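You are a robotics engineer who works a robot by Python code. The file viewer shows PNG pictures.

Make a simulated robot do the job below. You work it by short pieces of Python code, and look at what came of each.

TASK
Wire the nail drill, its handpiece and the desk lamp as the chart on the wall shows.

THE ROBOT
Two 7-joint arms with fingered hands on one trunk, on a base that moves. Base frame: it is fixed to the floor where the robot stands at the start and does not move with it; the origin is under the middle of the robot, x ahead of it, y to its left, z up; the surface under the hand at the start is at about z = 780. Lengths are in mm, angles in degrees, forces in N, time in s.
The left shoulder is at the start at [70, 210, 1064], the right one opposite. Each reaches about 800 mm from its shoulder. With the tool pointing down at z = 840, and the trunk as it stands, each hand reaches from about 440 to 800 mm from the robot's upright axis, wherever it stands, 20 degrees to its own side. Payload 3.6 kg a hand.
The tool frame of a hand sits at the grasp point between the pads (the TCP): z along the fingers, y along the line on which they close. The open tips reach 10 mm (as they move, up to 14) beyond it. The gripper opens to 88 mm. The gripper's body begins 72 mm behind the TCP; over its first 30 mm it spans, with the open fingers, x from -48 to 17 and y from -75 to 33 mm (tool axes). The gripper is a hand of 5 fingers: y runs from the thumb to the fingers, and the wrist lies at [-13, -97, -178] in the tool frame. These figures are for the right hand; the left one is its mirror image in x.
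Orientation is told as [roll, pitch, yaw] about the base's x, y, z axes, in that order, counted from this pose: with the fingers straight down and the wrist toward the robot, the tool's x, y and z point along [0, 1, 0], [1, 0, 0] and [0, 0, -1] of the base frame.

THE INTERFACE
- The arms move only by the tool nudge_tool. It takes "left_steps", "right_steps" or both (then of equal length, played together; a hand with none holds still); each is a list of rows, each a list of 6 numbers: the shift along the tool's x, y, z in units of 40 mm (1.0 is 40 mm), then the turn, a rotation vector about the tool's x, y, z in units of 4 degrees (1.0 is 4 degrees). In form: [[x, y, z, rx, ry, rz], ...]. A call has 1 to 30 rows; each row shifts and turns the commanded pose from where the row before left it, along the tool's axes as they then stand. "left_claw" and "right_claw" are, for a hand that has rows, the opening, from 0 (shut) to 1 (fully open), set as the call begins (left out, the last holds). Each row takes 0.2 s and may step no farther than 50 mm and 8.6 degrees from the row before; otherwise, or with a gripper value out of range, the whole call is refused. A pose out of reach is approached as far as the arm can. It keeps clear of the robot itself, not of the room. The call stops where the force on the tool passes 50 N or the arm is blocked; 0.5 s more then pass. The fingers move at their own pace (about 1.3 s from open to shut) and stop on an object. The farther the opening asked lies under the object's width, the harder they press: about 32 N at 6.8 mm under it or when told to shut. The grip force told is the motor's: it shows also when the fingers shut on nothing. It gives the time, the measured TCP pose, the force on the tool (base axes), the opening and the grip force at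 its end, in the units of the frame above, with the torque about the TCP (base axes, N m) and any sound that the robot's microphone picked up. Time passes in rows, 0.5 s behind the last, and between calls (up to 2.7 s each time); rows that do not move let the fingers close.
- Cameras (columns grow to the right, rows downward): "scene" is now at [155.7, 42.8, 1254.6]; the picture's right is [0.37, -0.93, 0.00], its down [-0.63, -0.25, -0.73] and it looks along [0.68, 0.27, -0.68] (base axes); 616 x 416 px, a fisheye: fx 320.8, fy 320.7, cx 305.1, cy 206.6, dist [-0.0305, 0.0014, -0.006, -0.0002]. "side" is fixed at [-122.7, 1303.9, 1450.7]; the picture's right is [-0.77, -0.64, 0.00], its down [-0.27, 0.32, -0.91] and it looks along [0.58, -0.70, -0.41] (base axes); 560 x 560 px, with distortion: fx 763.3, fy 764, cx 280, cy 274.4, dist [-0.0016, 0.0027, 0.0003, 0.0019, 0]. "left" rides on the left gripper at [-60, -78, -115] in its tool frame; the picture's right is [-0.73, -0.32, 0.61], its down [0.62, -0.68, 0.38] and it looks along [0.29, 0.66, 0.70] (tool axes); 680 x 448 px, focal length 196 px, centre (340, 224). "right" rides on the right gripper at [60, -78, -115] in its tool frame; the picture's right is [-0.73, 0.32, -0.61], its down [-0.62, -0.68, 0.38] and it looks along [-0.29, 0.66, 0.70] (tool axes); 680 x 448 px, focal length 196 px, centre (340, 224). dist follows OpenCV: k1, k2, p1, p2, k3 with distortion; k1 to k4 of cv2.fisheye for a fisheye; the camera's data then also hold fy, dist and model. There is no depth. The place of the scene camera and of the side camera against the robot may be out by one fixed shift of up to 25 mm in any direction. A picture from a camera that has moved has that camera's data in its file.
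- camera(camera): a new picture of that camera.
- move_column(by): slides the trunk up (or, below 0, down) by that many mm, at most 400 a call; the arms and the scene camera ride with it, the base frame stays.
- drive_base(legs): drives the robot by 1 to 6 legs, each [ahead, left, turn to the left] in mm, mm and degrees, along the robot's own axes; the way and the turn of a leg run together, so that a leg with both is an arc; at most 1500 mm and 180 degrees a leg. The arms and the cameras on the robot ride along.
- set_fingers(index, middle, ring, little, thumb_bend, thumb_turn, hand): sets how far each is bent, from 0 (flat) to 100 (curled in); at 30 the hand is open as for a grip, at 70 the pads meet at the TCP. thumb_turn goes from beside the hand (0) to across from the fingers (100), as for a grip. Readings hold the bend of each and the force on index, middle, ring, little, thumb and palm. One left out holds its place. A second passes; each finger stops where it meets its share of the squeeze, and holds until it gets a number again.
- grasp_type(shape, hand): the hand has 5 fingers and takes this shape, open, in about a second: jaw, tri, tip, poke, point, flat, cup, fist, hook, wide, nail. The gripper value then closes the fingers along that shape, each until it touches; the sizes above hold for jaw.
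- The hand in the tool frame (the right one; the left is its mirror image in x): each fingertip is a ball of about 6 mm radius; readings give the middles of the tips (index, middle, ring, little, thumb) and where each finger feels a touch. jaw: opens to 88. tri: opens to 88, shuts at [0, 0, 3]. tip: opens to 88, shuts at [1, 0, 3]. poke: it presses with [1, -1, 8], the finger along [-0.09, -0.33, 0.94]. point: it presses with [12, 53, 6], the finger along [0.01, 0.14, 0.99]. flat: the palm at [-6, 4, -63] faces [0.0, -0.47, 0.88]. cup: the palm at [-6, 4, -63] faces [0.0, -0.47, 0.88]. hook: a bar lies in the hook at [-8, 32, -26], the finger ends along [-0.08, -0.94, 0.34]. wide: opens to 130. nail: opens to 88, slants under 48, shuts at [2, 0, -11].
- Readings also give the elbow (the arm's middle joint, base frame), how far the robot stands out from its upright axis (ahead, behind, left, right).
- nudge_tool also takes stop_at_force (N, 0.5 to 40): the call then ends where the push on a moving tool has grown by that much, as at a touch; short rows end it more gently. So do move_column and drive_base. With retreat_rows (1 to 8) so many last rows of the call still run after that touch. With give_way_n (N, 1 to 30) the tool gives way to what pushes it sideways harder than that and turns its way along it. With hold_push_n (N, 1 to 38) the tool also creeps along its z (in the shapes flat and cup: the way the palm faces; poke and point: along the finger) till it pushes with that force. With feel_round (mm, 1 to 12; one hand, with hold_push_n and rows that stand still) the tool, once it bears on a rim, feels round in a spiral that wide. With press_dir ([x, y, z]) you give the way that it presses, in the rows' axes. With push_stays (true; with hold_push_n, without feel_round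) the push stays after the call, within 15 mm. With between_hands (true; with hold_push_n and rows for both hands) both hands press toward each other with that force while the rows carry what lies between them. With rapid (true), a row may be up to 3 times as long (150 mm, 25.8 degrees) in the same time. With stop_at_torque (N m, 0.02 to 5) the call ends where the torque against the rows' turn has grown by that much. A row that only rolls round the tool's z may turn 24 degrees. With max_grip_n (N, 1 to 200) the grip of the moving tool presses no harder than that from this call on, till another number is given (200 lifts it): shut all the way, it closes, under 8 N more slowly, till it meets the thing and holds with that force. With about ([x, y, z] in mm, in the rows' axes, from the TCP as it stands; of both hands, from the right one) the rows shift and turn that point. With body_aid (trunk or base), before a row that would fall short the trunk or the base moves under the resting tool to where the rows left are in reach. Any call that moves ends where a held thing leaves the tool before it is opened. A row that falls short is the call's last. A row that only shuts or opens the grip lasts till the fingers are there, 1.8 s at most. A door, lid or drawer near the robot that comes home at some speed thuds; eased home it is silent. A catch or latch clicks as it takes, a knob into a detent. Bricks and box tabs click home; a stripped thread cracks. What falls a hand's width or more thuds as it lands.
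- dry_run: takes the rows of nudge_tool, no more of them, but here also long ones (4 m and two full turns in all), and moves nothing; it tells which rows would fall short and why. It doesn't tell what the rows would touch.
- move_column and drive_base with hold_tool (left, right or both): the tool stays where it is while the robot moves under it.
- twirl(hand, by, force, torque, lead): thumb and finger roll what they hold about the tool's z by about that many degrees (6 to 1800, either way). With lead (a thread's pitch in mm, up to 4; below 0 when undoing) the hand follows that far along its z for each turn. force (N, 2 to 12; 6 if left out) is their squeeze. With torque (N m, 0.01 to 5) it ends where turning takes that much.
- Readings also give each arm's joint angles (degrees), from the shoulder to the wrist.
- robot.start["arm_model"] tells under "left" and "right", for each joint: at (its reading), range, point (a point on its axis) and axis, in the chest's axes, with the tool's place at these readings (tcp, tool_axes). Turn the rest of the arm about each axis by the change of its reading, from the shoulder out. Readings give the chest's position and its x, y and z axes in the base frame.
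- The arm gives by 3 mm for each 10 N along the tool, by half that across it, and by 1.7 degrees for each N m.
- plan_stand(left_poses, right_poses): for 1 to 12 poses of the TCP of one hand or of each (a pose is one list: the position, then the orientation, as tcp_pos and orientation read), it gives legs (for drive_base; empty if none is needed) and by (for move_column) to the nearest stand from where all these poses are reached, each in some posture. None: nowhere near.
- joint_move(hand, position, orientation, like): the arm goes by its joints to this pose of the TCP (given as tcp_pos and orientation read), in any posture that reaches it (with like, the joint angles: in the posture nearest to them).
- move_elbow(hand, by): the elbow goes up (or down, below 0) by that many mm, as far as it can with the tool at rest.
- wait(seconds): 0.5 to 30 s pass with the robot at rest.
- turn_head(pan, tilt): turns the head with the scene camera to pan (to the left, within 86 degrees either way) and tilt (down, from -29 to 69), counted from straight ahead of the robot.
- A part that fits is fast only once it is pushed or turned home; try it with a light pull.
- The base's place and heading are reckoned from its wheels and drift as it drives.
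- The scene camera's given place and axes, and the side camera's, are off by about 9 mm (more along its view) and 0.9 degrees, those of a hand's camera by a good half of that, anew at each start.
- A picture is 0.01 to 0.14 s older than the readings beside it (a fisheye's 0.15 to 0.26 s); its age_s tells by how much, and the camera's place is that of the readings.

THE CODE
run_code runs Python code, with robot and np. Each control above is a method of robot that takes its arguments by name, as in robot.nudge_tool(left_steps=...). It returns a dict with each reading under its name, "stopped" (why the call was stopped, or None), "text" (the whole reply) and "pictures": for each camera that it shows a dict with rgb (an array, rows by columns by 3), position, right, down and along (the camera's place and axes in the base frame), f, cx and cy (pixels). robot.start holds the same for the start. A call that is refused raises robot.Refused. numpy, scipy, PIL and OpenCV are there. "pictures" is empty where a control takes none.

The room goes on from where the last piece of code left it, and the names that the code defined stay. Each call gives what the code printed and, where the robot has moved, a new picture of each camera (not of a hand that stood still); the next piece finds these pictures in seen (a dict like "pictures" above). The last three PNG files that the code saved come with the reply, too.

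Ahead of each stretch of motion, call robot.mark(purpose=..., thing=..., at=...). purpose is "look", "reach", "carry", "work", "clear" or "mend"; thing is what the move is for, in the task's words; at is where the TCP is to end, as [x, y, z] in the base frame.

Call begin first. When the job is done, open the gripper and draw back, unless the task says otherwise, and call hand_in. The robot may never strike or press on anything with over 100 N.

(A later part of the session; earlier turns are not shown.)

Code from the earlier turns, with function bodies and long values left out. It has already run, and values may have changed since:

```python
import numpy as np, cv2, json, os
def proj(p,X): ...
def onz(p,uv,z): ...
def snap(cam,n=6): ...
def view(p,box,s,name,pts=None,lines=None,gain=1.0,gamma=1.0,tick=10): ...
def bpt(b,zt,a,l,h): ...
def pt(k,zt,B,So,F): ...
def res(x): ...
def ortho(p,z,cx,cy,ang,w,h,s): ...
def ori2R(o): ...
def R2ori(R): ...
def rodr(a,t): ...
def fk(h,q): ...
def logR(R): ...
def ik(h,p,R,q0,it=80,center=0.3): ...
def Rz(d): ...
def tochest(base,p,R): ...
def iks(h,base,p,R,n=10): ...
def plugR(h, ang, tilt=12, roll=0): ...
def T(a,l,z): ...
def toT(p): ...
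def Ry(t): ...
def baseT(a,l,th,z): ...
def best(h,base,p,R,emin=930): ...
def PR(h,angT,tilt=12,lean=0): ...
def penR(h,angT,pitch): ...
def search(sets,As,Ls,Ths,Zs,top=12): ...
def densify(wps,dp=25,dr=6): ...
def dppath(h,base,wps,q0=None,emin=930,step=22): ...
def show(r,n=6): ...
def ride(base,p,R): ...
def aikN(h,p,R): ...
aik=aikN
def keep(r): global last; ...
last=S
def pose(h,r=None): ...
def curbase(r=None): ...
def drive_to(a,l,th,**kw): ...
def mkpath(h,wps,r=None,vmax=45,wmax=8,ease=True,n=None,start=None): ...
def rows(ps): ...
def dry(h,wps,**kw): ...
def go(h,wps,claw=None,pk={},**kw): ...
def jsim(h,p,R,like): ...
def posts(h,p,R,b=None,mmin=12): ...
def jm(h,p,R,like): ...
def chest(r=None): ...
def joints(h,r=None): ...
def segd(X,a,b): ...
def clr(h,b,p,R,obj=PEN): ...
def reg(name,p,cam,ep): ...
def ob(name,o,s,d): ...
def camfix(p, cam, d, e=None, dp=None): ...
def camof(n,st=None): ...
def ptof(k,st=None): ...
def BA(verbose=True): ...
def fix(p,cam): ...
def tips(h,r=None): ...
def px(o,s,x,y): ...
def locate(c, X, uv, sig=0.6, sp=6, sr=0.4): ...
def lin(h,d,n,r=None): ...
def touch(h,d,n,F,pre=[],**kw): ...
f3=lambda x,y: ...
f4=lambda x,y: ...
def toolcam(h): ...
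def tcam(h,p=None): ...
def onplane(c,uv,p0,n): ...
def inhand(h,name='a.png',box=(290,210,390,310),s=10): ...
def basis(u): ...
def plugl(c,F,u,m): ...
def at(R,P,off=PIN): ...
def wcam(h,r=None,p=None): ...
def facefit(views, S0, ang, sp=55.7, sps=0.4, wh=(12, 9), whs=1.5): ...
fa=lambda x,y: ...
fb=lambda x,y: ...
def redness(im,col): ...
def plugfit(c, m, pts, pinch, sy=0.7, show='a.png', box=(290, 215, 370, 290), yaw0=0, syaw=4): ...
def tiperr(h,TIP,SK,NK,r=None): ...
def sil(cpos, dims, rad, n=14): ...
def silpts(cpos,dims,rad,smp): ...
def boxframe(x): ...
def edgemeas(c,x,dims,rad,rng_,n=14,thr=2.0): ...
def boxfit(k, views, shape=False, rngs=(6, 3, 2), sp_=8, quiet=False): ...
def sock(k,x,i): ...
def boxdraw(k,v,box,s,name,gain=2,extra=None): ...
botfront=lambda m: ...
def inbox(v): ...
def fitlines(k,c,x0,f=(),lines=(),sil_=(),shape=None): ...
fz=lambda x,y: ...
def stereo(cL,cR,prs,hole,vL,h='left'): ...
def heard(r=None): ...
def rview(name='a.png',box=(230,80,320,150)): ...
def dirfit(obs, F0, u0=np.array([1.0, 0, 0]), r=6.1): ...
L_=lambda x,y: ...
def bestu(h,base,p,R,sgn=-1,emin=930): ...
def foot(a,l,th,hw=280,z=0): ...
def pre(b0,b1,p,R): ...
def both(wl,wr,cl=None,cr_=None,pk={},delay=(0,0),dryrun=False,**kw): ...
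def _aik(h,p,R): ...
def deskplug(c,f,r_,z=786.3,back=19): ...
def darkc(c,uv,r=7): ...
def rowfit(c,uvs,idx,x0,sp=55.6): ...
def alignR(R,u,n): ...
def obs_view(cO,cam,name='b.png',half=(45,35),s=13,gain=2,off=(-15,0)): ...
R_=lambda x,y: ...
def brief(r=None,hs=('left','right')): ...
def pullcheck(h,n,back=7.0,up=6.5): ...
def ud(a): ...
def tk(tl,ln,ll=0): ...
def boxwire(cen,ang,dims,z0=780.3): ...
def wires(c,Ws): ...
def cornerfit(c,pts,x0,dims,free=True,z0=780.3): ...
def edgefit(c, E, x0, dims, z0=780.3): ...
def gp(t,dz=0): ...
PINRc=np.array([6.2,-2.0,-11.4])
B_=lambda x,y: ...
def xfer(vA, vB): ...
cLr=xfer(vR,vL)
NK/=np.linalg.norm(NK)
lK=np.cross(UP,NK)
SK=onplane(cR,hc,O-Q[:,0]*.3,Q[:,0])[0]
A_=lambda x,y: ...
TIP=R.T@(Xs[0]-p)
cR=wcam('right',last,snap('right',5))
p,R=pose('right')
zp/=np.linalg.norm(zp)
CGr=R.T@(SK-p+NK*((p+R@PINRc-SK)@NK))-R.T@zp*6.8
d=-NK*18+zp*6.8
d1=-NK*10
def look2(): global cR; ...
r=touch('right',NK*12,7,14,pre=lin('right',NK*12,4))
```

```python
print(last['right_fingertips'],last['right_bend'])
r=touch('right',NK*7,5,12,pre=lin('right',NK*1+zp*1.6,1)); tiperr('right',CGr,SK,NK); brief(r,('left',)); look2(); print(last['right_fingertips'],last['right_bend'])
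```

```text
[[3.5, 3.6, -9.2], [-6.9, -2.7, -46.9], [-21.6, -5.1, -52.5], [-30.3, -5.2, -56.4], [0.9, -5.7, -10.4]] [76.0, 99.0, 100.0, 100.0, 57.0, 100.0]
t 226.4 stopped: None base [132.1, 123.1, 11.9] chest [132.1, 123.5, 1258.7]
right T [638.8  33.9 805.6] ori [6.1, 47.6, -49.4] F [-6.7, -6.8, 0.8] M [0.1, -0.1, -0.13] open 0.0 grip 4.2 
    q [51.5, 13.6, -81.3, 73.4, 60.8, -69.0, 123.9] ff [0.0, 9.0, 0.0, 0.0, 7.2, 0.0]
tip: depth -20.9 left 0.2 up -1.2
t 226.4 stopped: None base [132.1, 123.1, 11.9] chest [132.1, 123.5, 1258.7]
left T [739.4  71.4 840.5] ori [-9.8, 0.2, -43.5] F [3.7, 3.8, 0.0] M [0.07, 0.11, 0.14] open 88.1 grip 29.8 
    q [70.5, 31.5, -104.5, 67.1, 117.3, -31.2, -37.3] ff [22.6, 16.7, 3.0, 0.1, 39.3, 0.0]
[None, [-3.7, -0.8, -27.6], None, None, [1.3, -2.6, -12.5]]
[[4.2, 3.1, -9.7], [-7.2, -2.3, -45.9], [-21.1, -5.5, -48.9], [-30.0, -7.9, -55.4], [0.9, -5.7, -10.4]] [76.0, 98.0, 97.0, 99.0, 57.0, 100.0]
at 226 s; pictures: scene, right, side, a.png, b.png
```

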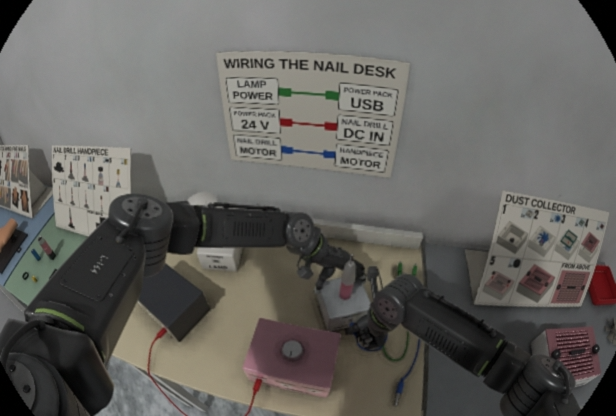

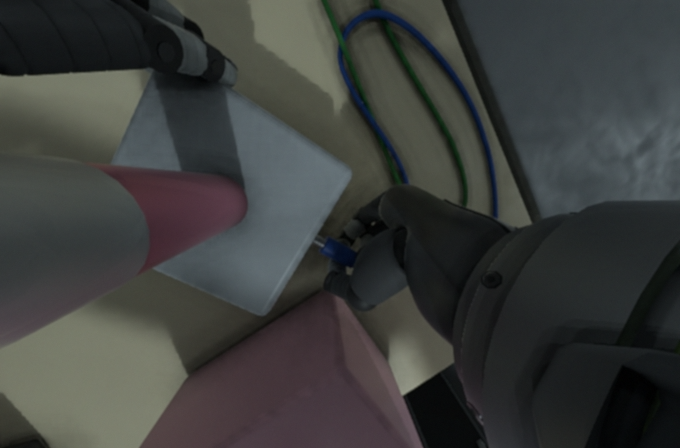

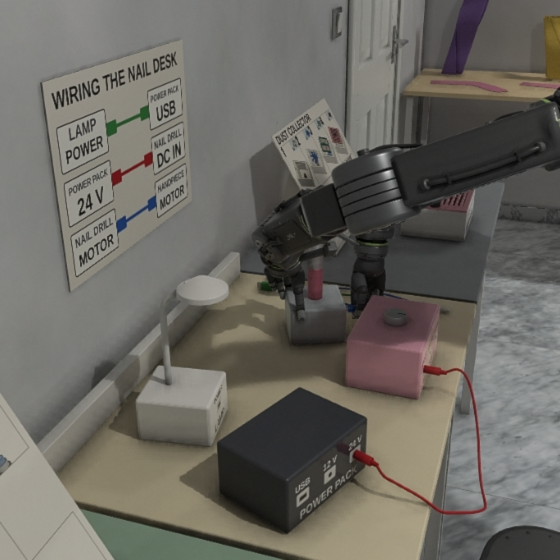

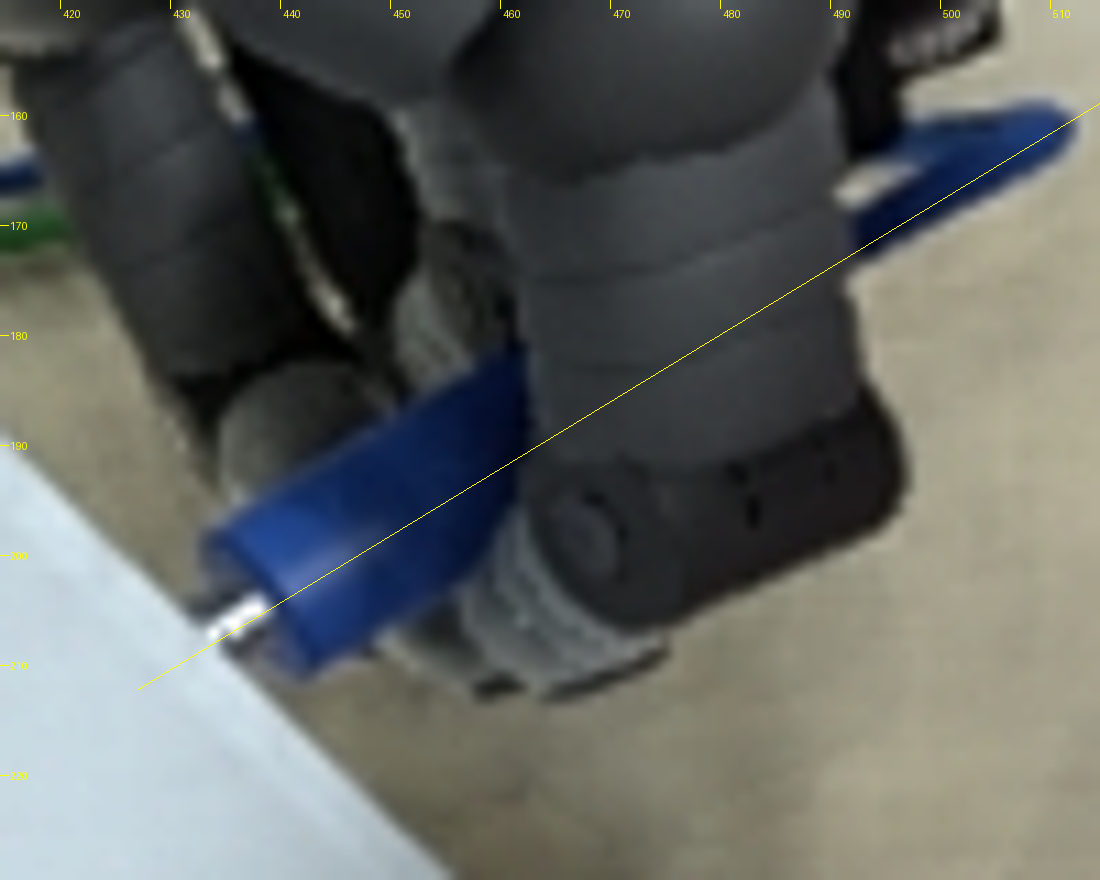

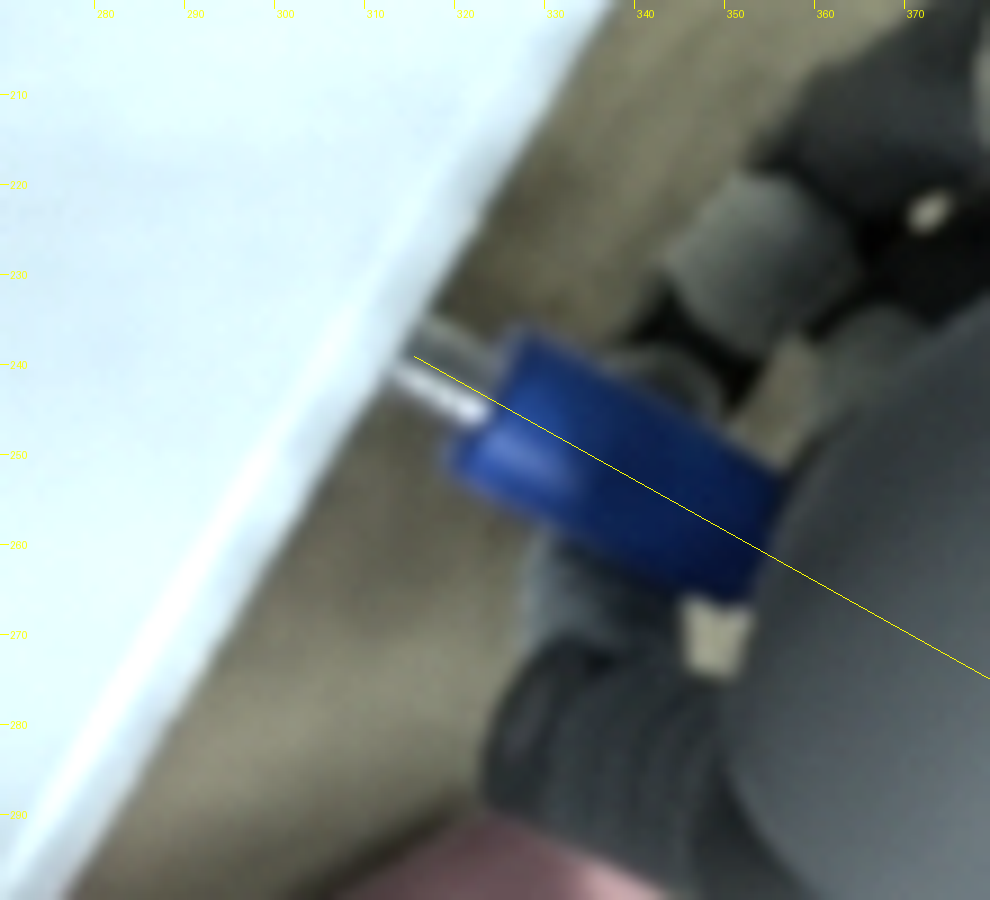

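```python
pen=SK+NK*49; e=cR['position']-pen; print('camera from pen axis: along %.0f left %.0f z %.0f'%(e@NK,e@lK,cR['position'][2]))
r=touch('right',NK*12,10,11); tiperr('right',CGr,SK,NK); brief(r,('left',)); look2()
```

```text
camera from pen axis: along -31 left -32 z 949
t 228.9 stopped: None base [132.1, 123.1, 11.9] chest [132.5, 123.9, 1258.7]
right T [648.4  38.9 805.3] ori [6.2, 47.4, -49.5] F [-8.6, -7.9, 2.0] M [0.1, -0.14, -0.18] open 0.0 grip 4.8 
    q [52.1, 11.3, -80.8, 69.5, 61.4, -68.8, 122.1] ff [0.0, 11.9, 0.1, 0.0, 7.6, 0.0]
   >>> ['heard: snap']
tip: depth -10.1 left 0.9 up -1.4
t 228.9 stopped: None base [132.1, 123.1, 11.9] chest [132.5, 123.9, 1258.7]
left T [741.   71.7 841.3] ori [-9.7, 0.3, -43.2] F [4.8, 4.3, 0.3] M [0.05, 0.08, 0.11] open 88.1 grip 30.3 
    q [70.6, 31.5, -104.5, 67.1, 117.3, -31.2, -37.1] ff [22.9, 17.1, 3.2, 0.0, 39.4, 0.0]
   >>> ['heard: snap']
[None, [-4.5, -0.1, -27.1], None, None, [0.7, -4.1, -12.2]]
at 229 s; pictures: scene, right, side, a.png, b.png
```

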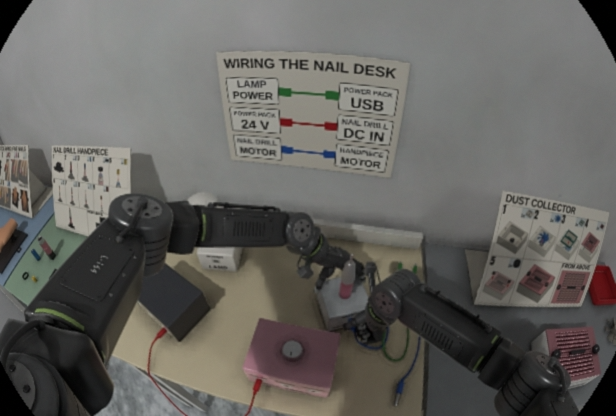

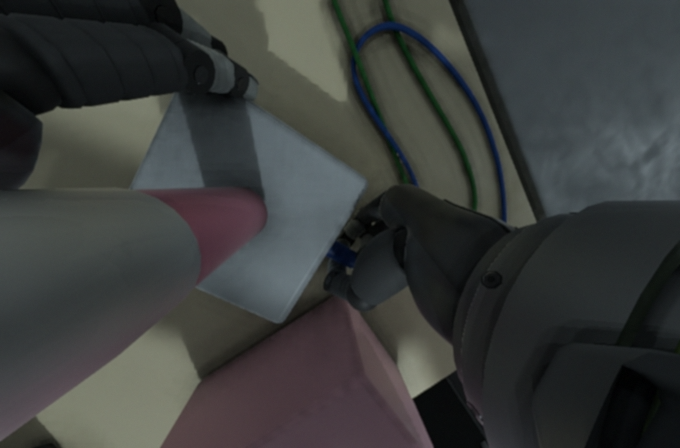

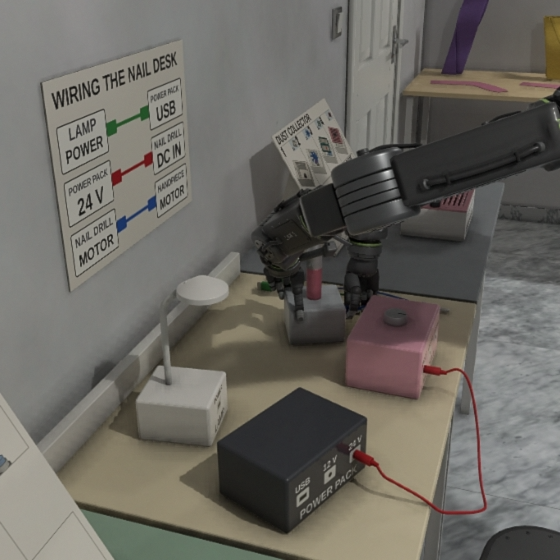

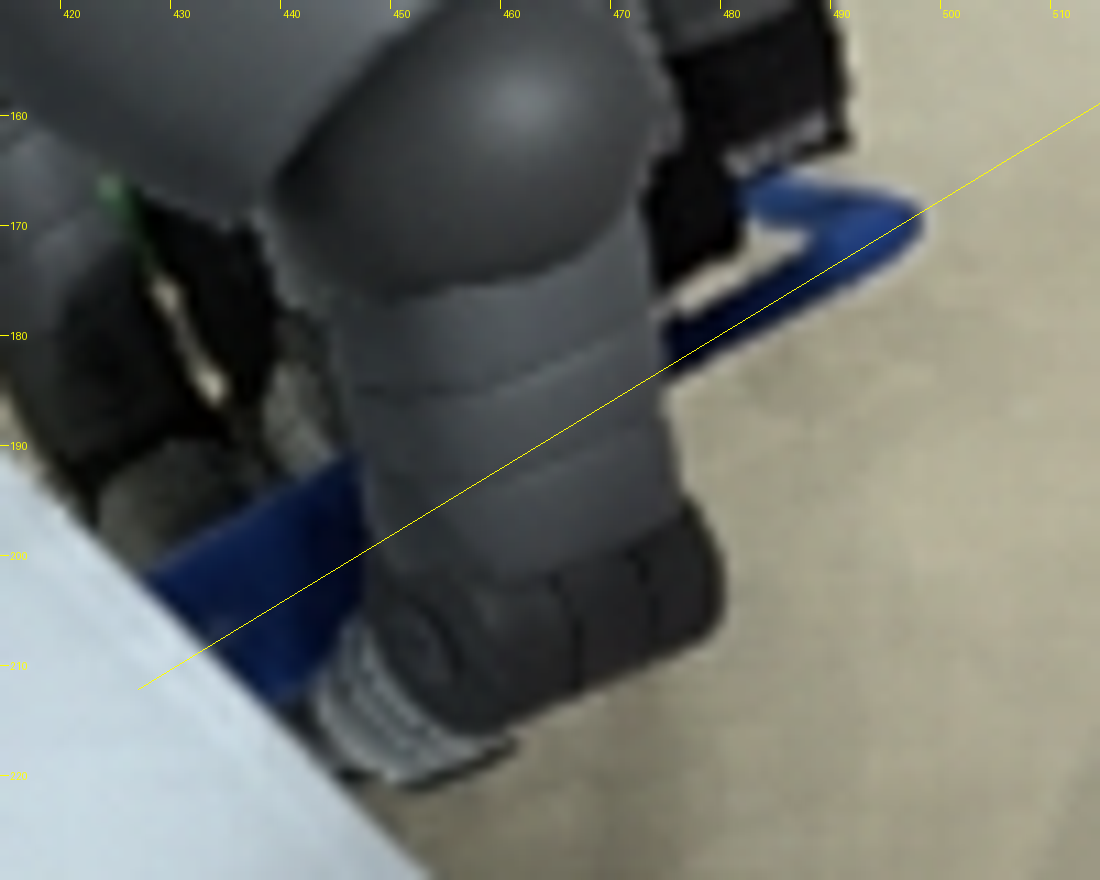

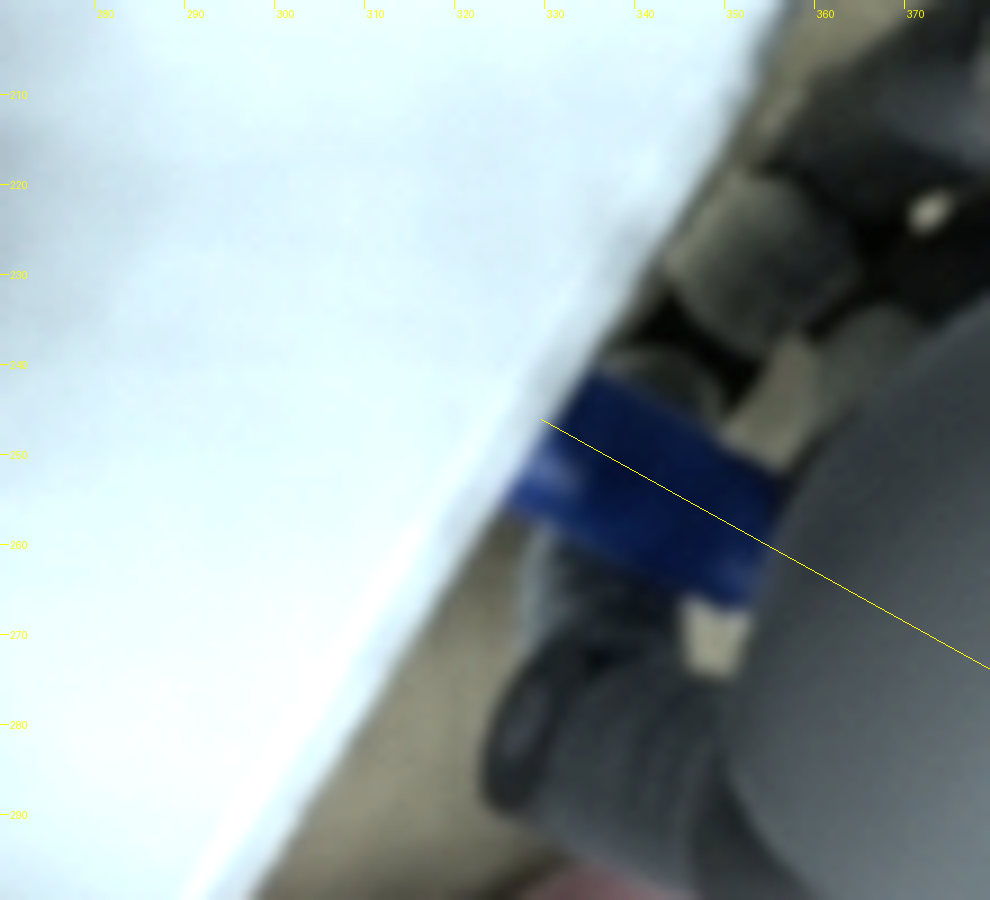

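```python
print(SK,NK)
print(pose('right'),pose('left'))
print(last['text'])
```

```text
[607.42 277.63 819.78] [0.7  0.72 0.  ]
(array([587.6, 276.9, 805.3]), array([[ 0.81,  0.44, -0.39],
       [ 0.59, -0.51,  0.63],
       [ 0.07, -0.74, -0.67]])) (array([661.4, 341.8, 841.3]), array([[ 0.67,  0.73, -0.12],
       [ 0.72, -0.68, -0.12],
       [-0.17, -0.01, -0.99]]))
time: 228.9
left_tcp_pos: [661.4, 341.8, 841.3]
left_orientation: [-9.7, 0.3, -43.2]
left_contact_force: [4.8, 4.3, 0.3]
left_ft_torque: [0.05, 0.08, 0.11]
left_opening: 88.1
left_gripper_force: 30.3
left_shape: wide
left_bend: [25.0, 25.0, 35.0, 30.0, 36.0, 98.0]
left_finger forces: [22.9, 17.1, 3.2, 0.0, 39.4, 0.0]
left_fingertips: [[-4.8, 57.4, -3.2], [9.9, 56.9, 0.8], [23.7, 43.8, 2.1], [35.6, 48.5, -16.3], [0.6, -50.9, 1.4]]
left_touch: [[-4.7, 53.6, -9.0], [10.1, 53.4, 0.8], [19.6, 45.4, 4.6], -, [0.3, -46.0, -10.2]]
left_joint angles: [70.6, 31.5, -104.5, 67.1, 117.3, -31.2, -37.1]
left_elbow: [378.6, 529.9, 1159.5]
right_tcp_pos: [587.6, 276.9, 805.3]
right_orientation: [6.2, 47.4, -49.5]
right_contact_force: [-8.6, -7.9, 2.0]
right_ft_torque: [0.1, -0.14, -0.18]
right_opening: 0.0
right_gripper_force: 4.8
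right_shape: nail
right_bend: [76.0, 98.0, 97.0, 98.0, 57.0, 100.0]
right_finger forces: [0.0, 11.9, 0.1, 0.0, 7.6, 0.0]
right_fingertips: [[4.2, 3.1, -9.7], [-7.2, -2.3, -45.9], [-21.0, -5.4, -48.8], [-31.5, -6.3, -54.2], [0.9, -5.7, -10.4]]
right_touch: [-, [-4.5, -0.1, -27.1], -, -, [0.7, -4.1, -12.2]]
right_joint angles: [52.1, 11.3, -80.8, 69.5, 61.4, -68.8, 122.1]
right_elbow: [485.9, -49.9, 1075.2]
right joints allow a turn about the tool's z of: [40.0, -140.0]
trunk travel left (down, up): [-794.0, 146.0]
robot x, y, heading: [132.1, 123.1, 11.9]
stands out: [632.0, 267.0, 420.0, 312.0]
chest position: [132.5, 123.9, 1258.7]
chest axes: [[0.9792, 0.2027, -0.0027], [-0.2027, 0.9792, -0.0002], [0.0026, 0.0007, 1.0]]
head pan, tilt: [21.8, 42.9]
heard: snap
at 229 s; pictures: none, as the robot has not moved
```

```python
pullcheck('right',NK)
print(last['right_finger forces'],last['right_fingertips'])
```

```text
t 230.9 stopped: None base [132.1, 123.1, 11.9] chest [135.1, 125.9, 1258.3]
right T [646.6  32.6 811.3] ori [5.8, 47.4, -49.3] F [0.5, 0.1, 0.6] M [0.01, -0.04, -0.02] open 20.8 grip 0.1 
    q [52.1, 13.1, -80.5, 72.1, 61.4, -69.6, 122.6] ff [0.0, 0.0, 0.1, 0.1, 0.0, 0.0]
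t 232.6 stopped: None base [132.1, 123.1, 11.9] chest [135.0, 125.9, 1258.3]
right T [646.5  32.7 811.2] ori [5.8, 47.5, -49.2] F [-0.6, -0.2, 0.2] M [0.0, 0.05, 0.01] open 4.9 grip 4.7 
    q [52.1, 13.1, -80.5, 72.1, 61.4, -69.6, 122.6] ff [4.5, 0.0, 0.1, 0.0, 4.2, 0.0]
t 233.9 stopped: stopped in row 4 (right hand): the force on the tool changed by as much as was asked; the commanded pose now lies on the row's line, as far along as the tool got base [132.2, 123.1, 11.9] chest [135.2, 125.9, 1258.3]
right T [646.4  33.1 810.4] ori [5.9, 47.5, -49.4] F [2.3, 2.4, 0.3] M [-0.03, 0.0, 0.02] open 4.5 grip 5.2 
    q [52.0, 13.3, -80.6, 72.5, 61.3, -69.7, 122.8] ff [4.4, 0.1, 0.1, 0.1, 3.9, 0.0]
moved 0.14796140732267926 [[3.6, 2.9, -11.3], None, None, None, [2.9, -9.4, -11.6]]
[4.4, 0.1, 0.1, 0.1, 3.9, 0.0] [[3.1, 6.4, -10.3], [-6.4, -2.7, -48.2], [-21.4, -4.0, -53.6], [-31.4, -6.1, -58.3], [1.8, -13.9, -11.0]]
at 234 s; pictures: scene, right, side
```

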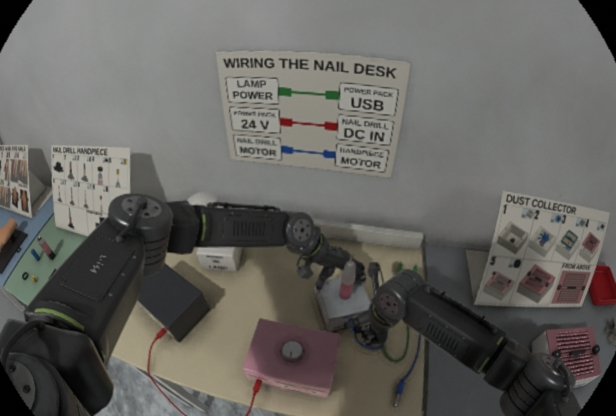

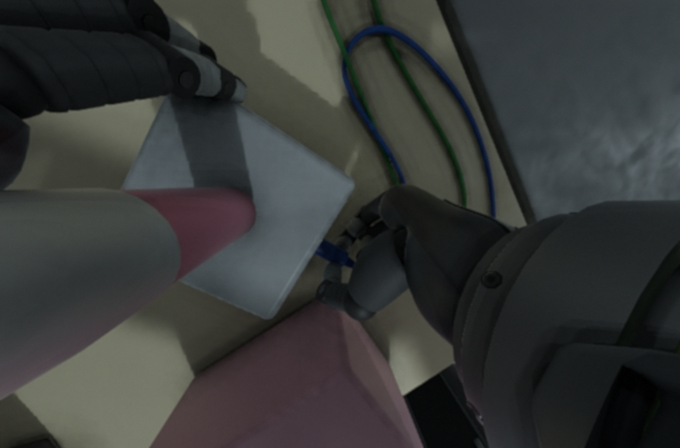

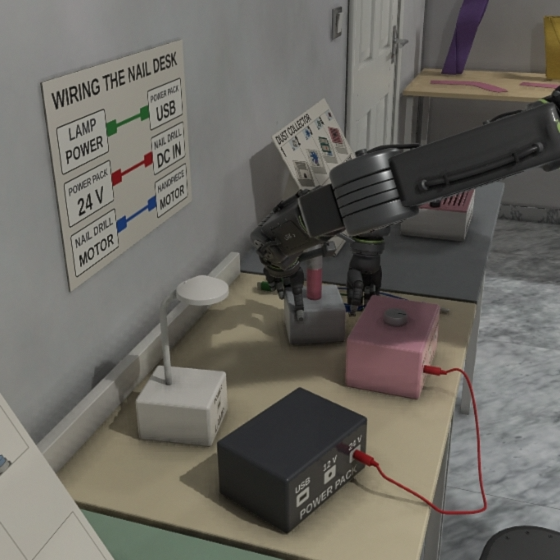

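```python
pr=snap('right'); pl=snap('left'); ps=snap('scene')
view(pr,(280,0,560,260),4,'a.png',gain=1.6,gamma=0.8,tick=20)
view(pl,(0,0,680,448),1.7,'b.png',gain=1.3,gamma=0.8,tick=40)
view(ps,(300,230,470,416),6,'c.png',gain=1.3,gamma=0.8)
```

```text
at 234 s; pictures: a.png, b.png, c.png
```

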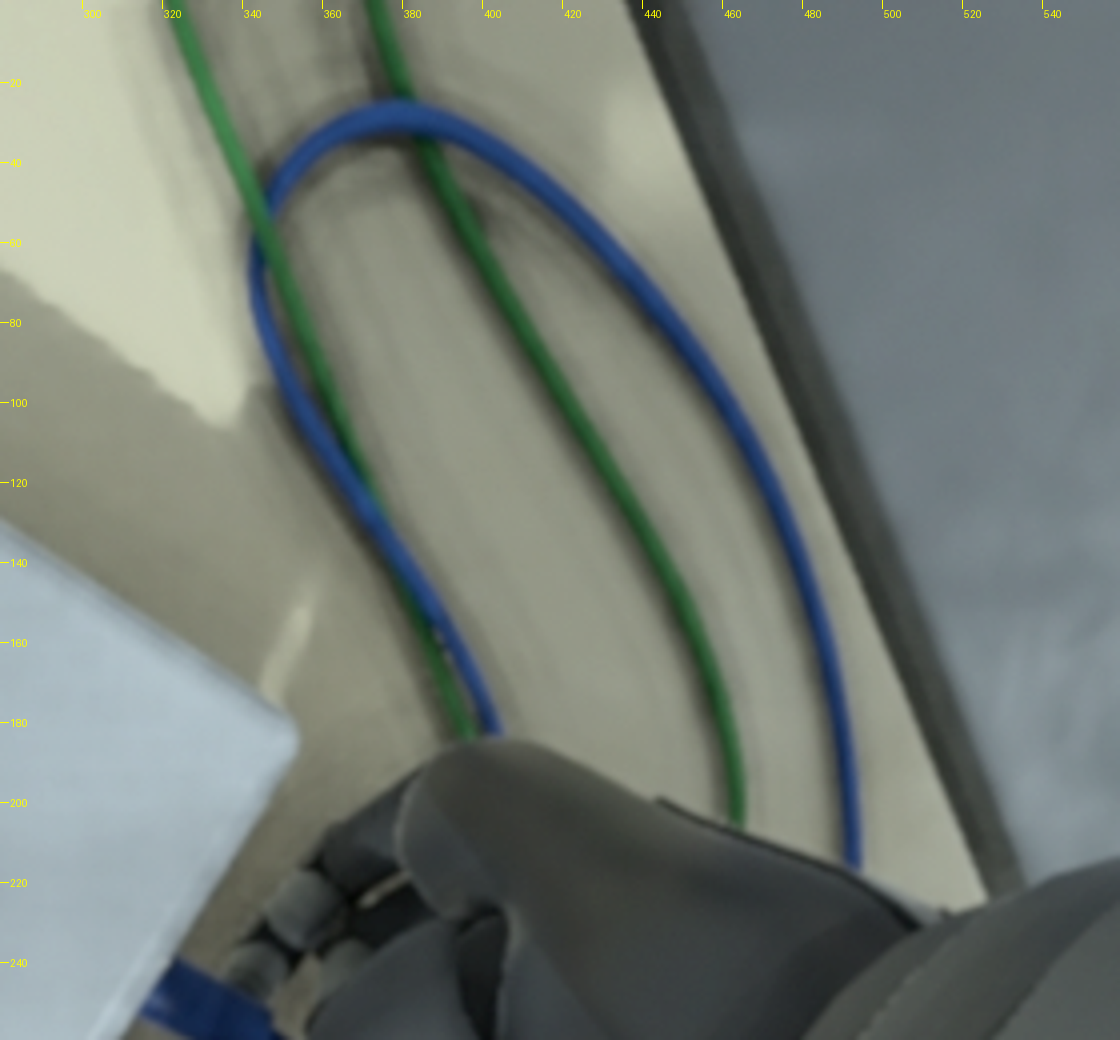

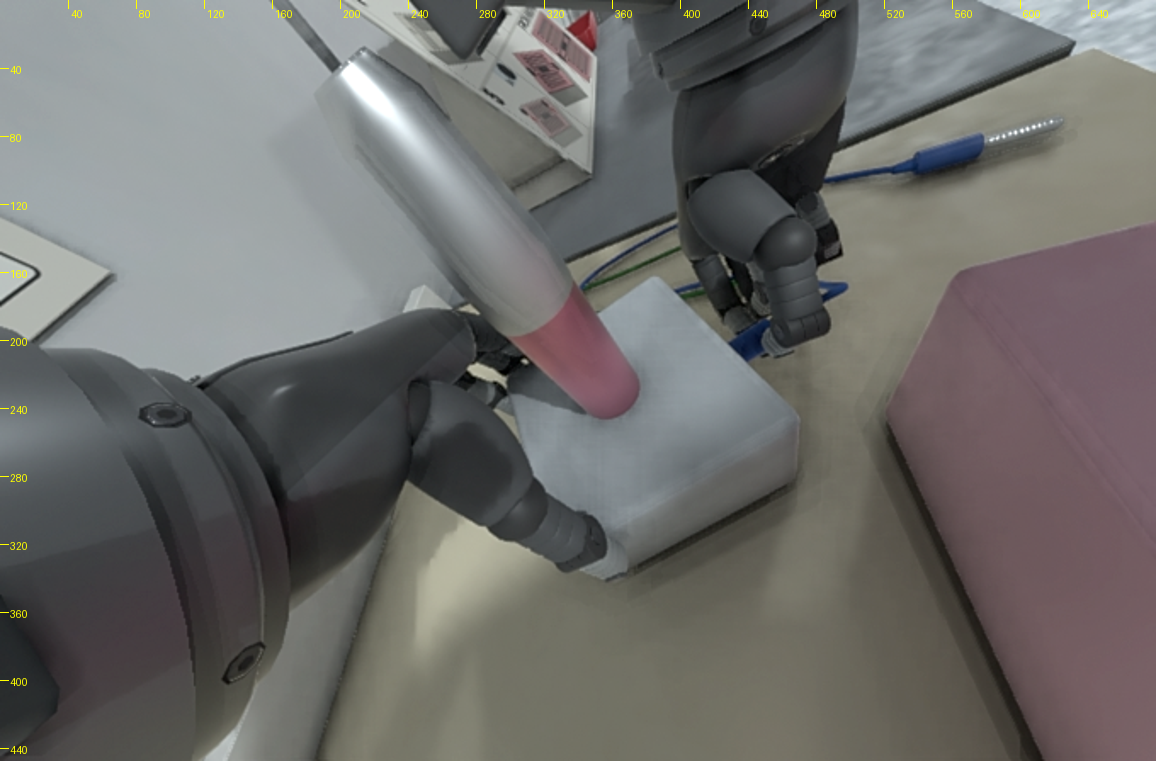

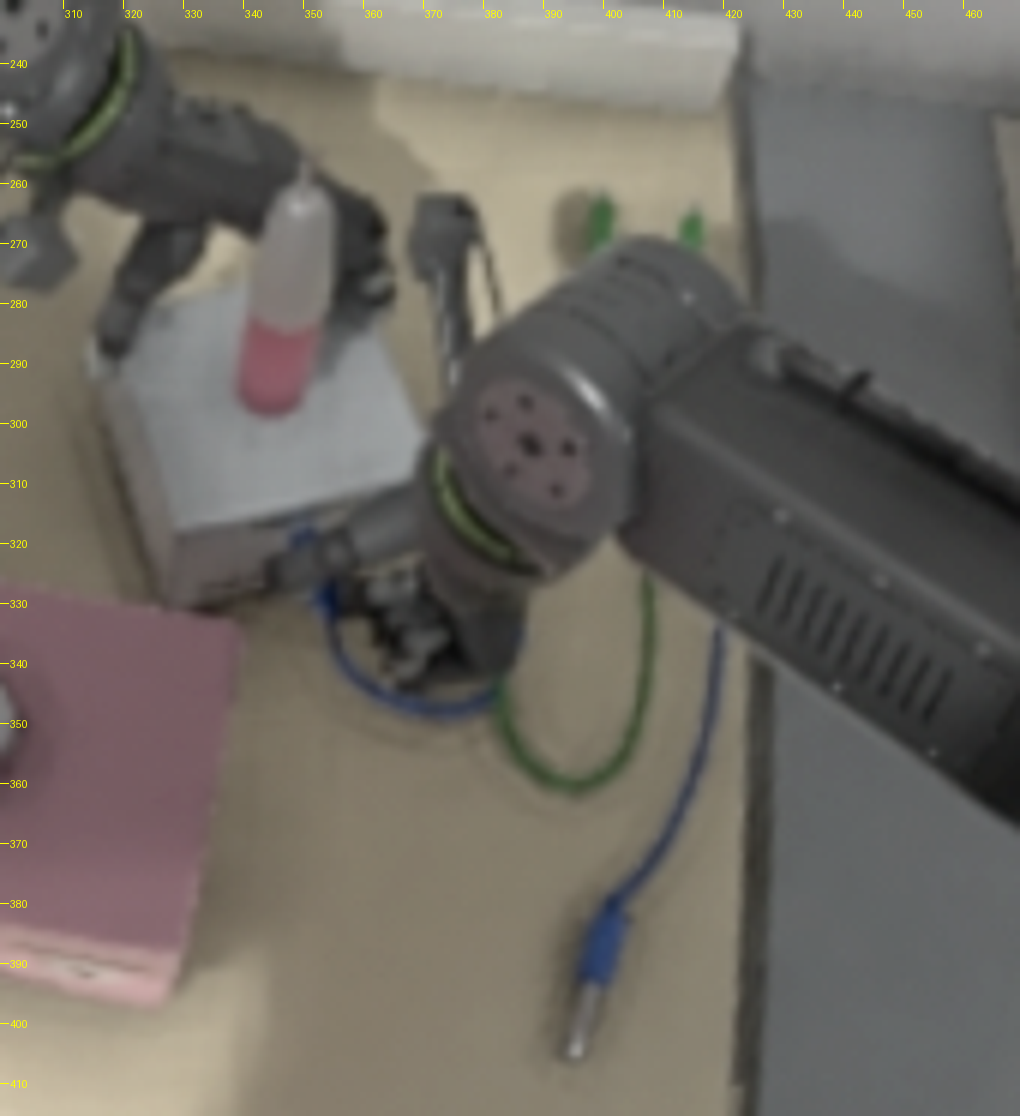

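```python
import time, itertools
PINL=np.array([-3,-2.3,-11.4]); PINR_=np.array([6.2,-2,-11.4])
def pp(h,P,d,tilt=8,lean=0): return at(PR(h,d,tilt,lean),P,PINL if h=='left' else PINR_)
def search(h,poses,A=(140,200),Ls=range(-500,901,100),H=range(-60,61,15),Z=(1130,1200,1270,1340),top=6,f=None):
    out=[]
    for a,l,th,z in itertools.product(A,Ls,H,Z):
        b=baseT(a,l,th,z); m=99;qs=[]
        for p,R in poses:
            if np.hypot(p[0]-b[0],p[1]-b[1])>900: m=-99;break
            r=(f or bestu)(h,b,p,R); m=min(m,r[0]); qs.append(r[1])
            if m<0: break
        if m>0: out.append((m,a,l,th,z,qs))
    out.sort(key=lambda x:-x[0])
    for o in out[:top]: print('   ',round(o[0]),o[1:5],o[5][-1].round().astype(int))
    return out
t=time.time()
res={}
for h in('left','right'):
    for nm,P,d in[('gL',T(856,-83,785),4),('lamp',T(750,386,820),7.8),('pack',T(574,548,819),-22)]:
        print(h,nm); res[h,nm]=search(h,[pp(h,P,d)],top=4)
print(time.time()-t)
```

```text
left gL
    37 (200, -500, -30, 1130) [  75   15  110   69 -106  -38   53]
    37 (200, -400, -45, 1130) [ 69  15 107  85 -91 -44  47]
    37 (200, -500, -45, 1130) [ 63  31 109  73 -86 -44  40]
    36 (200, -400, -45, 1200) [ 57  15 107  74 -86 -45  56]
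left lamp
    40 (200, -200, -15, 1130) [ 79  17 107  68 -98 -38  35]
    39 (200, -100, -30, 1130) [ 76  17 108  92 -81 -40  21]
    39 (140, -100, -30, 1130) [ 76  21 106  76 -95 -42  39]
    39 (140, -100, -30, 1200) [ 62  21 106  67 -89 -42  47]
left pack
    41 (140, 0, -15, 1340) [-24  57  -6  70  15 -40 107]
    40 (200, 0, 15, 1340) [  50   52 -100   68   21  -41  124]
    39 (140, 0, -30, 1340) [-27  22  54  69  12 -41  53]
    39 (140, 0, 0, 1340) [ 18  58 -54  65  19 -42 110]
right gL
    39 (200, 400, 30, 1130) [ 69  24 105  64 -87 -40  33]
    39 (140, 200, 45, 1130) [  72   17  108   74 -100  -41   51]
    38 (140, 300, 45, 1130) [ 67  32 109  64 -93 -42  43]
    38 (200, 300, 45, 1130) [ 65  24 108  83 -75 -43  25]
right lamp
    40 (140, 900, 30, 1200) [ 59  24 106  69 -66 -41  16]
    40 (200, 900, 30, 1270) [ 43  19 107  72 -47 -41  13]
    40 (140, 900, 30, 1130) [ 75  25 107  78 -74 -40   6]
    38 (200, 900, 30, 1130) [ 76  23 109  92 -60 -42 -12]
right pack
    25 (140, 900, 60, 1200) [ 118   68  122  116   21  -18 -101]
    25 (140, 900, 60, 1340) [ 17   2 122  90 -44 -56  64]
    24 (140, 900, 45, 1200) [ 56   3 120 120 -58 -50  31]
    24 (140, 900, 45, 1270) [ 48   1 123 108 -56 -46  41]
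3.4588825702667236
at 234 s; pictures: none, as the robot has not moved
```

```python
for h in('left','right'):
    print(h,[ (np.round(j['range']).tolist()) for j in robot.start['arm_model'][h]['joints']] if 'joints' in robot.start['arm_model'][h] else robot.start['arm_model'][h].keys())
def bestn(h,base,p,R,sgn=-1,emin=930):
    o=aik(h,*tochest(base,p,R))
    if o is None: return -99,None,None
    q,mg,E=o; sg=1 if h=='left' else -1
    ok=(E[:,2]+base[3]>emin)&(E[:,1]*sg>150)&(q[:,2]<20)
    if sgn: ok&=q[:,5]*sgn>0
    mg=np.where(ok,mg,-99); i=mg.argmax(); return mg[i],q[i],toT(Rz(base[2])@E[i]+[base[0],base[1],base[3]])
for h in('left','right'):
    for nm,P,d in[('gL',T(856,-83,785),4),('lamp',T(750,386,820),7.8),('pack',T(574,548,819),-22)]:
        print(h,nm); res[h,nm]=search(h,[pp(h,P,d)],top=4,f=bestn)
        print('  flipped'); search(h,[pp(h,P,d)],top=3,f=lambda *a:bestn(*a,sgn=1))
```

```text
left dict_keys(['at', 'range', 'point', 'axis', 'slides', 'tcp', 'tool_axes'])
right dict_keys(['at', 'range', 'point', 'axis', 'slides', 'tcp', 'tool_axes'])
left gL
    23 (200, -500, -30, 1200) [  72   69 -124   57   71  -57  136]
    22 (200, -400, -30, 1270) [  62   53 -120   49   72  -59  145]
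    22 (200, -400, -60, 1270) [-44  68  -4  59  57 -56 143]
    22 (200, -300, -60, 1340) [ -2  62 -45  47  56 -58 150]
  flipped
    24 (200, -200, -60, 1340) [  37   61 -105   49 -100   56  -18]
    23 (200, -500, -30, 1200) [  72   69 -124   57 -109   57  -44]
    23 (140, -200, -60, 1270) [  56   65 -124   48  -88   58  -28]
left lamp
    27 (200, -100, -30, 1340) [  5  66 -49  52  46 -54 137]
    26 (200, -100, -45, 1340) [-35  51  15  51  31 -54 123]
    25 (140, 0, -45, 1340) [ -8  67 -38  53  52 -56 143]
    25 (140, -100, -45, 1270) [-40  67   7  52  50 -56 124]
  flipped
    27 (200, -100, -30, 1340) [   5   66  -49   52 -134   54  -43]
    26 (200, -100, -45, 1340) [ -37   59   -2   51 -137   49  -48]
    26 (200, 0, -30, 1340) [  55   66 -121   68 -120   53  -16]
left pack
    41 (140, 0, -15, 1340) [-24  57  -6  70  15 -40 107]
    40 (200, 0, 15, 1340) [  50   52 -100   68   21  -41  124]
    39 (140, 0, 0, 1340) [ 18  58 -54  65  19 -42 110]
    39 (200, -100, 0, 1270) [-13  59  -2  70  29 -42  76]
  flipped
    35 (140, -100, 15, 1200) [  74   56 -109   60 -127   38  -89]
    35 (200, -100, 30, 1200) [  75   43 -108   60 -128   40  -93]
    35 (200, -100, 30, 1130) [  86   48 -112   70 -124   46  -94]
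right gL
    25 (200, 300, 30, 1270) [  59   60 -119   50   68  -49  138]
    25 (200, 300, 45, 1270) [-16  68 -21  56  45 -56 130]
    25 (200, 400, 45, 1200) [-41  66  19  53  46 -55 109]
    23 (140, 100, 45, 1270) [  61   56 -122   48   78  -58  146]
  flipped
    28 (200, 100, 60, 1340) [  35   67 -113   56 -105   44  -16]
    27 (200, 0, 60, 1340) [  48   59 -120   55 -102   53  -14]
    25 (200, 300, 30, 1270) [  59   60 -119   50 -112   49  -42]
right lamp
    32 (140, 800, 45, 1340) [-28  64 -14  57  38 -48 132]
    29 (140, 800, 30, 1340) [ 39  65 -96  54  51 -46 141]
    29 (200, 900, 0, 1270) [  66   48 -112   54   51  -52  123]
    28 (200, 900, 30, 1340) [-10  66 -32  53  37 -42 126]
  flipped
    29 (140, 800, 30, 1340) [  49   64 -114   54 -123   42  -35]
    29 (200, 900, 0, 1270) [  66   48 -112   54 -129   52  -57]
    28 (200, 800, 15, 1340) [  56   55 -114   64 -135   53  -32]
right pack
    22 (200, 700, 60, 1340) [  41   70 -125  110   57  -58 -126]
    17 (200, 800, 45, 1340) [  47   71 -130  107   52  -61 -138]
    17 (200, 600, 60, 1340) [  56   58 -130  107   70  -62 -125]
    17 (140, 800, 45, 1340) [  45   74 -119  100   58  -62 -152]
  flipped
    22 (200, 700, 60, 1340) [  41   70 -125  110 -123   58   54]
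    18 (140, 900, 30, 1340) [  52   71 -123   92 -124   63   12]
    17 (200, 800, 45, 1340) [  47   71 -130  107 -128   61   42]
at 234 s; pictures: none, as the robot has not moved
```

```python
print(robot.start['arm_model']['left']['range'],robot.start['arm_model']['right']['range'])
for tilt in (8,18,28):
    print('tilt',tilt)
    for h,Ls in(('left',(0,100,200,300)),('right',(500,600,700,800))):
        for l in Ls:
            o=[]
            for a,th,z in itertools.product((100,150,200),range(-45,46,15),(1130,1200,1270,1340,1400)):
                r=bestn(h,baseT(a,l,th,z),*pp(h,T(750,386,820),7.8,tilt)); o.append((round(r[0]),a,th,z))
            o.sort(reverse=True); b0=[x for x in o if x[2]==0][0]; b1=[x for x in o if x[2]==(15 if h=='left' else -15)][0]
            print('  ',h,l,o[0],b0,b1)
```

```text
[[-66.0, 170.0], [-23.0, 147.0], [-147.0, 147.0], [2.0, 144.0], [-164.0, 164.0], [-81.0, 81.0], [-172.0, 172.0]] [[-66.0, 170.0], [-23.0, 147.0], [-147.0, 147.0], [2.0, 144.0], [-164.0, 164.0], [-81.0, 81.0], [-172.0, 172.0]]
tilt 8
   left 0 (26, 200, -45, 1400) (15, 200, 0, 1270) (12, 200, 15, 1200)
   left 100 (21, 100, -45, 1340) (15, 200, 0, 1340) (8, 200, 15, 1270)
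   left 200 (13, 100, -45, 1340) (7, 200, 0, 1270) (-5, 200, 15, 1130)
   left 300 (9, 100, -45, 1340) (2, 200, 0, 1130) (-99, 200, 15, 1400)
   right 500 (17, 100, 30, 1340) (10, 200, 0, 1340) (-19, 200, -15, 1130)
   right 600 (20, 100, 30, 1340) (15, 200, 0, 1340) (12, 200, -15, 1270)
   right 700 (27, 150, 45, 1400) (20, 200, 0, 1340) (16, 200, -15, 1270)
   right 800 (32, 150, 45, 1340) (23, 200, 0, 1340) (21, 200, -15, 1270)
tilt 18
   left 0 (25, 200, -45, 1400) (22, 200, 0, 1340) (18, 200, 15, 1270)
   left 100 (20, 200, -15, 1400) (14, 200, 0, 1340) (13, 200, 15, 1270)
   left 200 (16, 200, -15, 1400) (9, 150, 0, 1270) (0, 200, 15, 1200)
   left 300 (12, 200, -45, 1400) (1, 150, 0, 1130) (-99, 200, 15, 1400)
   right 500 (19, 150, 30, 1400) (12, 150, 0, 1270) (-7, 200, -15, 1200)
   right 600 (23, 100, 45, 1400) (14, 200, 0, 1340) (14, 150, -15, 1200)
   right 700 (29, 200, 15, 1400) (21, 200, 0, 1340) (19, 200, -15, 1270)
   right 800 (31, 200, 45, 1400) (29, 200, 0, 1340) (26, 200, -15, 1270)
tilt 28
   left 0 (28, 200, -30, 1400) (26, 200, 0, 1340) (18, 200, 15, 1270)
   left 100 (25, 200, -15, 1400) (17, 200, 0, 1340) (10, 100, 15, 1130)
   left 200 (19, 200, -45, 1400) (9, 200, 0, 1340) (0, 200, 15, 1270)
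   left 300 (15, 200, -45, 1400) (2, 200, 0, 1200) (-99, 200, 15, 1400)
   right 500 (24, 100, 45, 1400) (11, 200, 0, 1340) (-1, 200, -15, 1130)
   right 600 (30, 150, 30, 1400) (20, 200, 0, 1340) (16, 100, -15, 1130)
   right 700 (34, 200, 15, 1400) (26, 200, 0, 1340) (21, 100, -15, 1130)
   right 800 (34, 200, 15, 1340) (34, 200, 0, 1340) (27, 200, -15, 1270)
at 234 s; pictures: none, as the robot has not moved
```

```python
sd=fix(snap('side'),'side')
view(sd,(120,260,260,460),5,'a.png',gain=1.1)
print('pole base',toT(onz(sd,[(168,383)],848)[0]))
def armpts(h,base,q):
    x,Rr,P,_=fk(h,q); B=Rz(base[2]); o=np.array([base[0],base[1],base[3]]); W=lambda v:B@v+o
    sx=1 if h=='right' else -1; tl=lambda v:W(x+Rr@(np.array(v,float)*[sx,1,1]))
    caps=[(W(P[1]),W(P[3]),55),(W(P[3]),W(P[5]),48),(W(P[5]),tl([-13,-35,-105]),42),(tl([-13,-5,-85]),tl([-13,10,-60]),38),
          (tl([0,-35,-55]),tl([0,-38,-20]),12),(tl([0,-38,-20]),tl([2,-6,-11]),9),(tl([5,40,-45]),tl([5,38,-20]),10),(tl([5,38,-20]),tl([3,6,-11]),8),
          (tl([60,-78,-115]),tl([62,-90,-130]),24),(tl([60,-90,-130]),tl([10,-95,-165]),15)]
    pts=[];rad=[]
    for a,b,r in caps:
        n=max(2,int(np.linalg.norm(b-a)/25)+1)
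        for t in np.linspace(0,1,n): pts.append(a+(b-a)*t); rad.append(r)
    return np.array(pts),np.array(rad,float)
def gap(A,B): return (np.linalg.norm(A[0][:,None]-B[0][None],axis=2)-A[1][:,None]-B[1][None]).min()
print(np.round(toT(armpts('left',curbase(),np.array(last['left_joint angles']))[0][0])))
```

```text
pole base [841.2 403.4 848. ]
[ 275.  261. 1259.]
at 234 s; pictures: a.png
```

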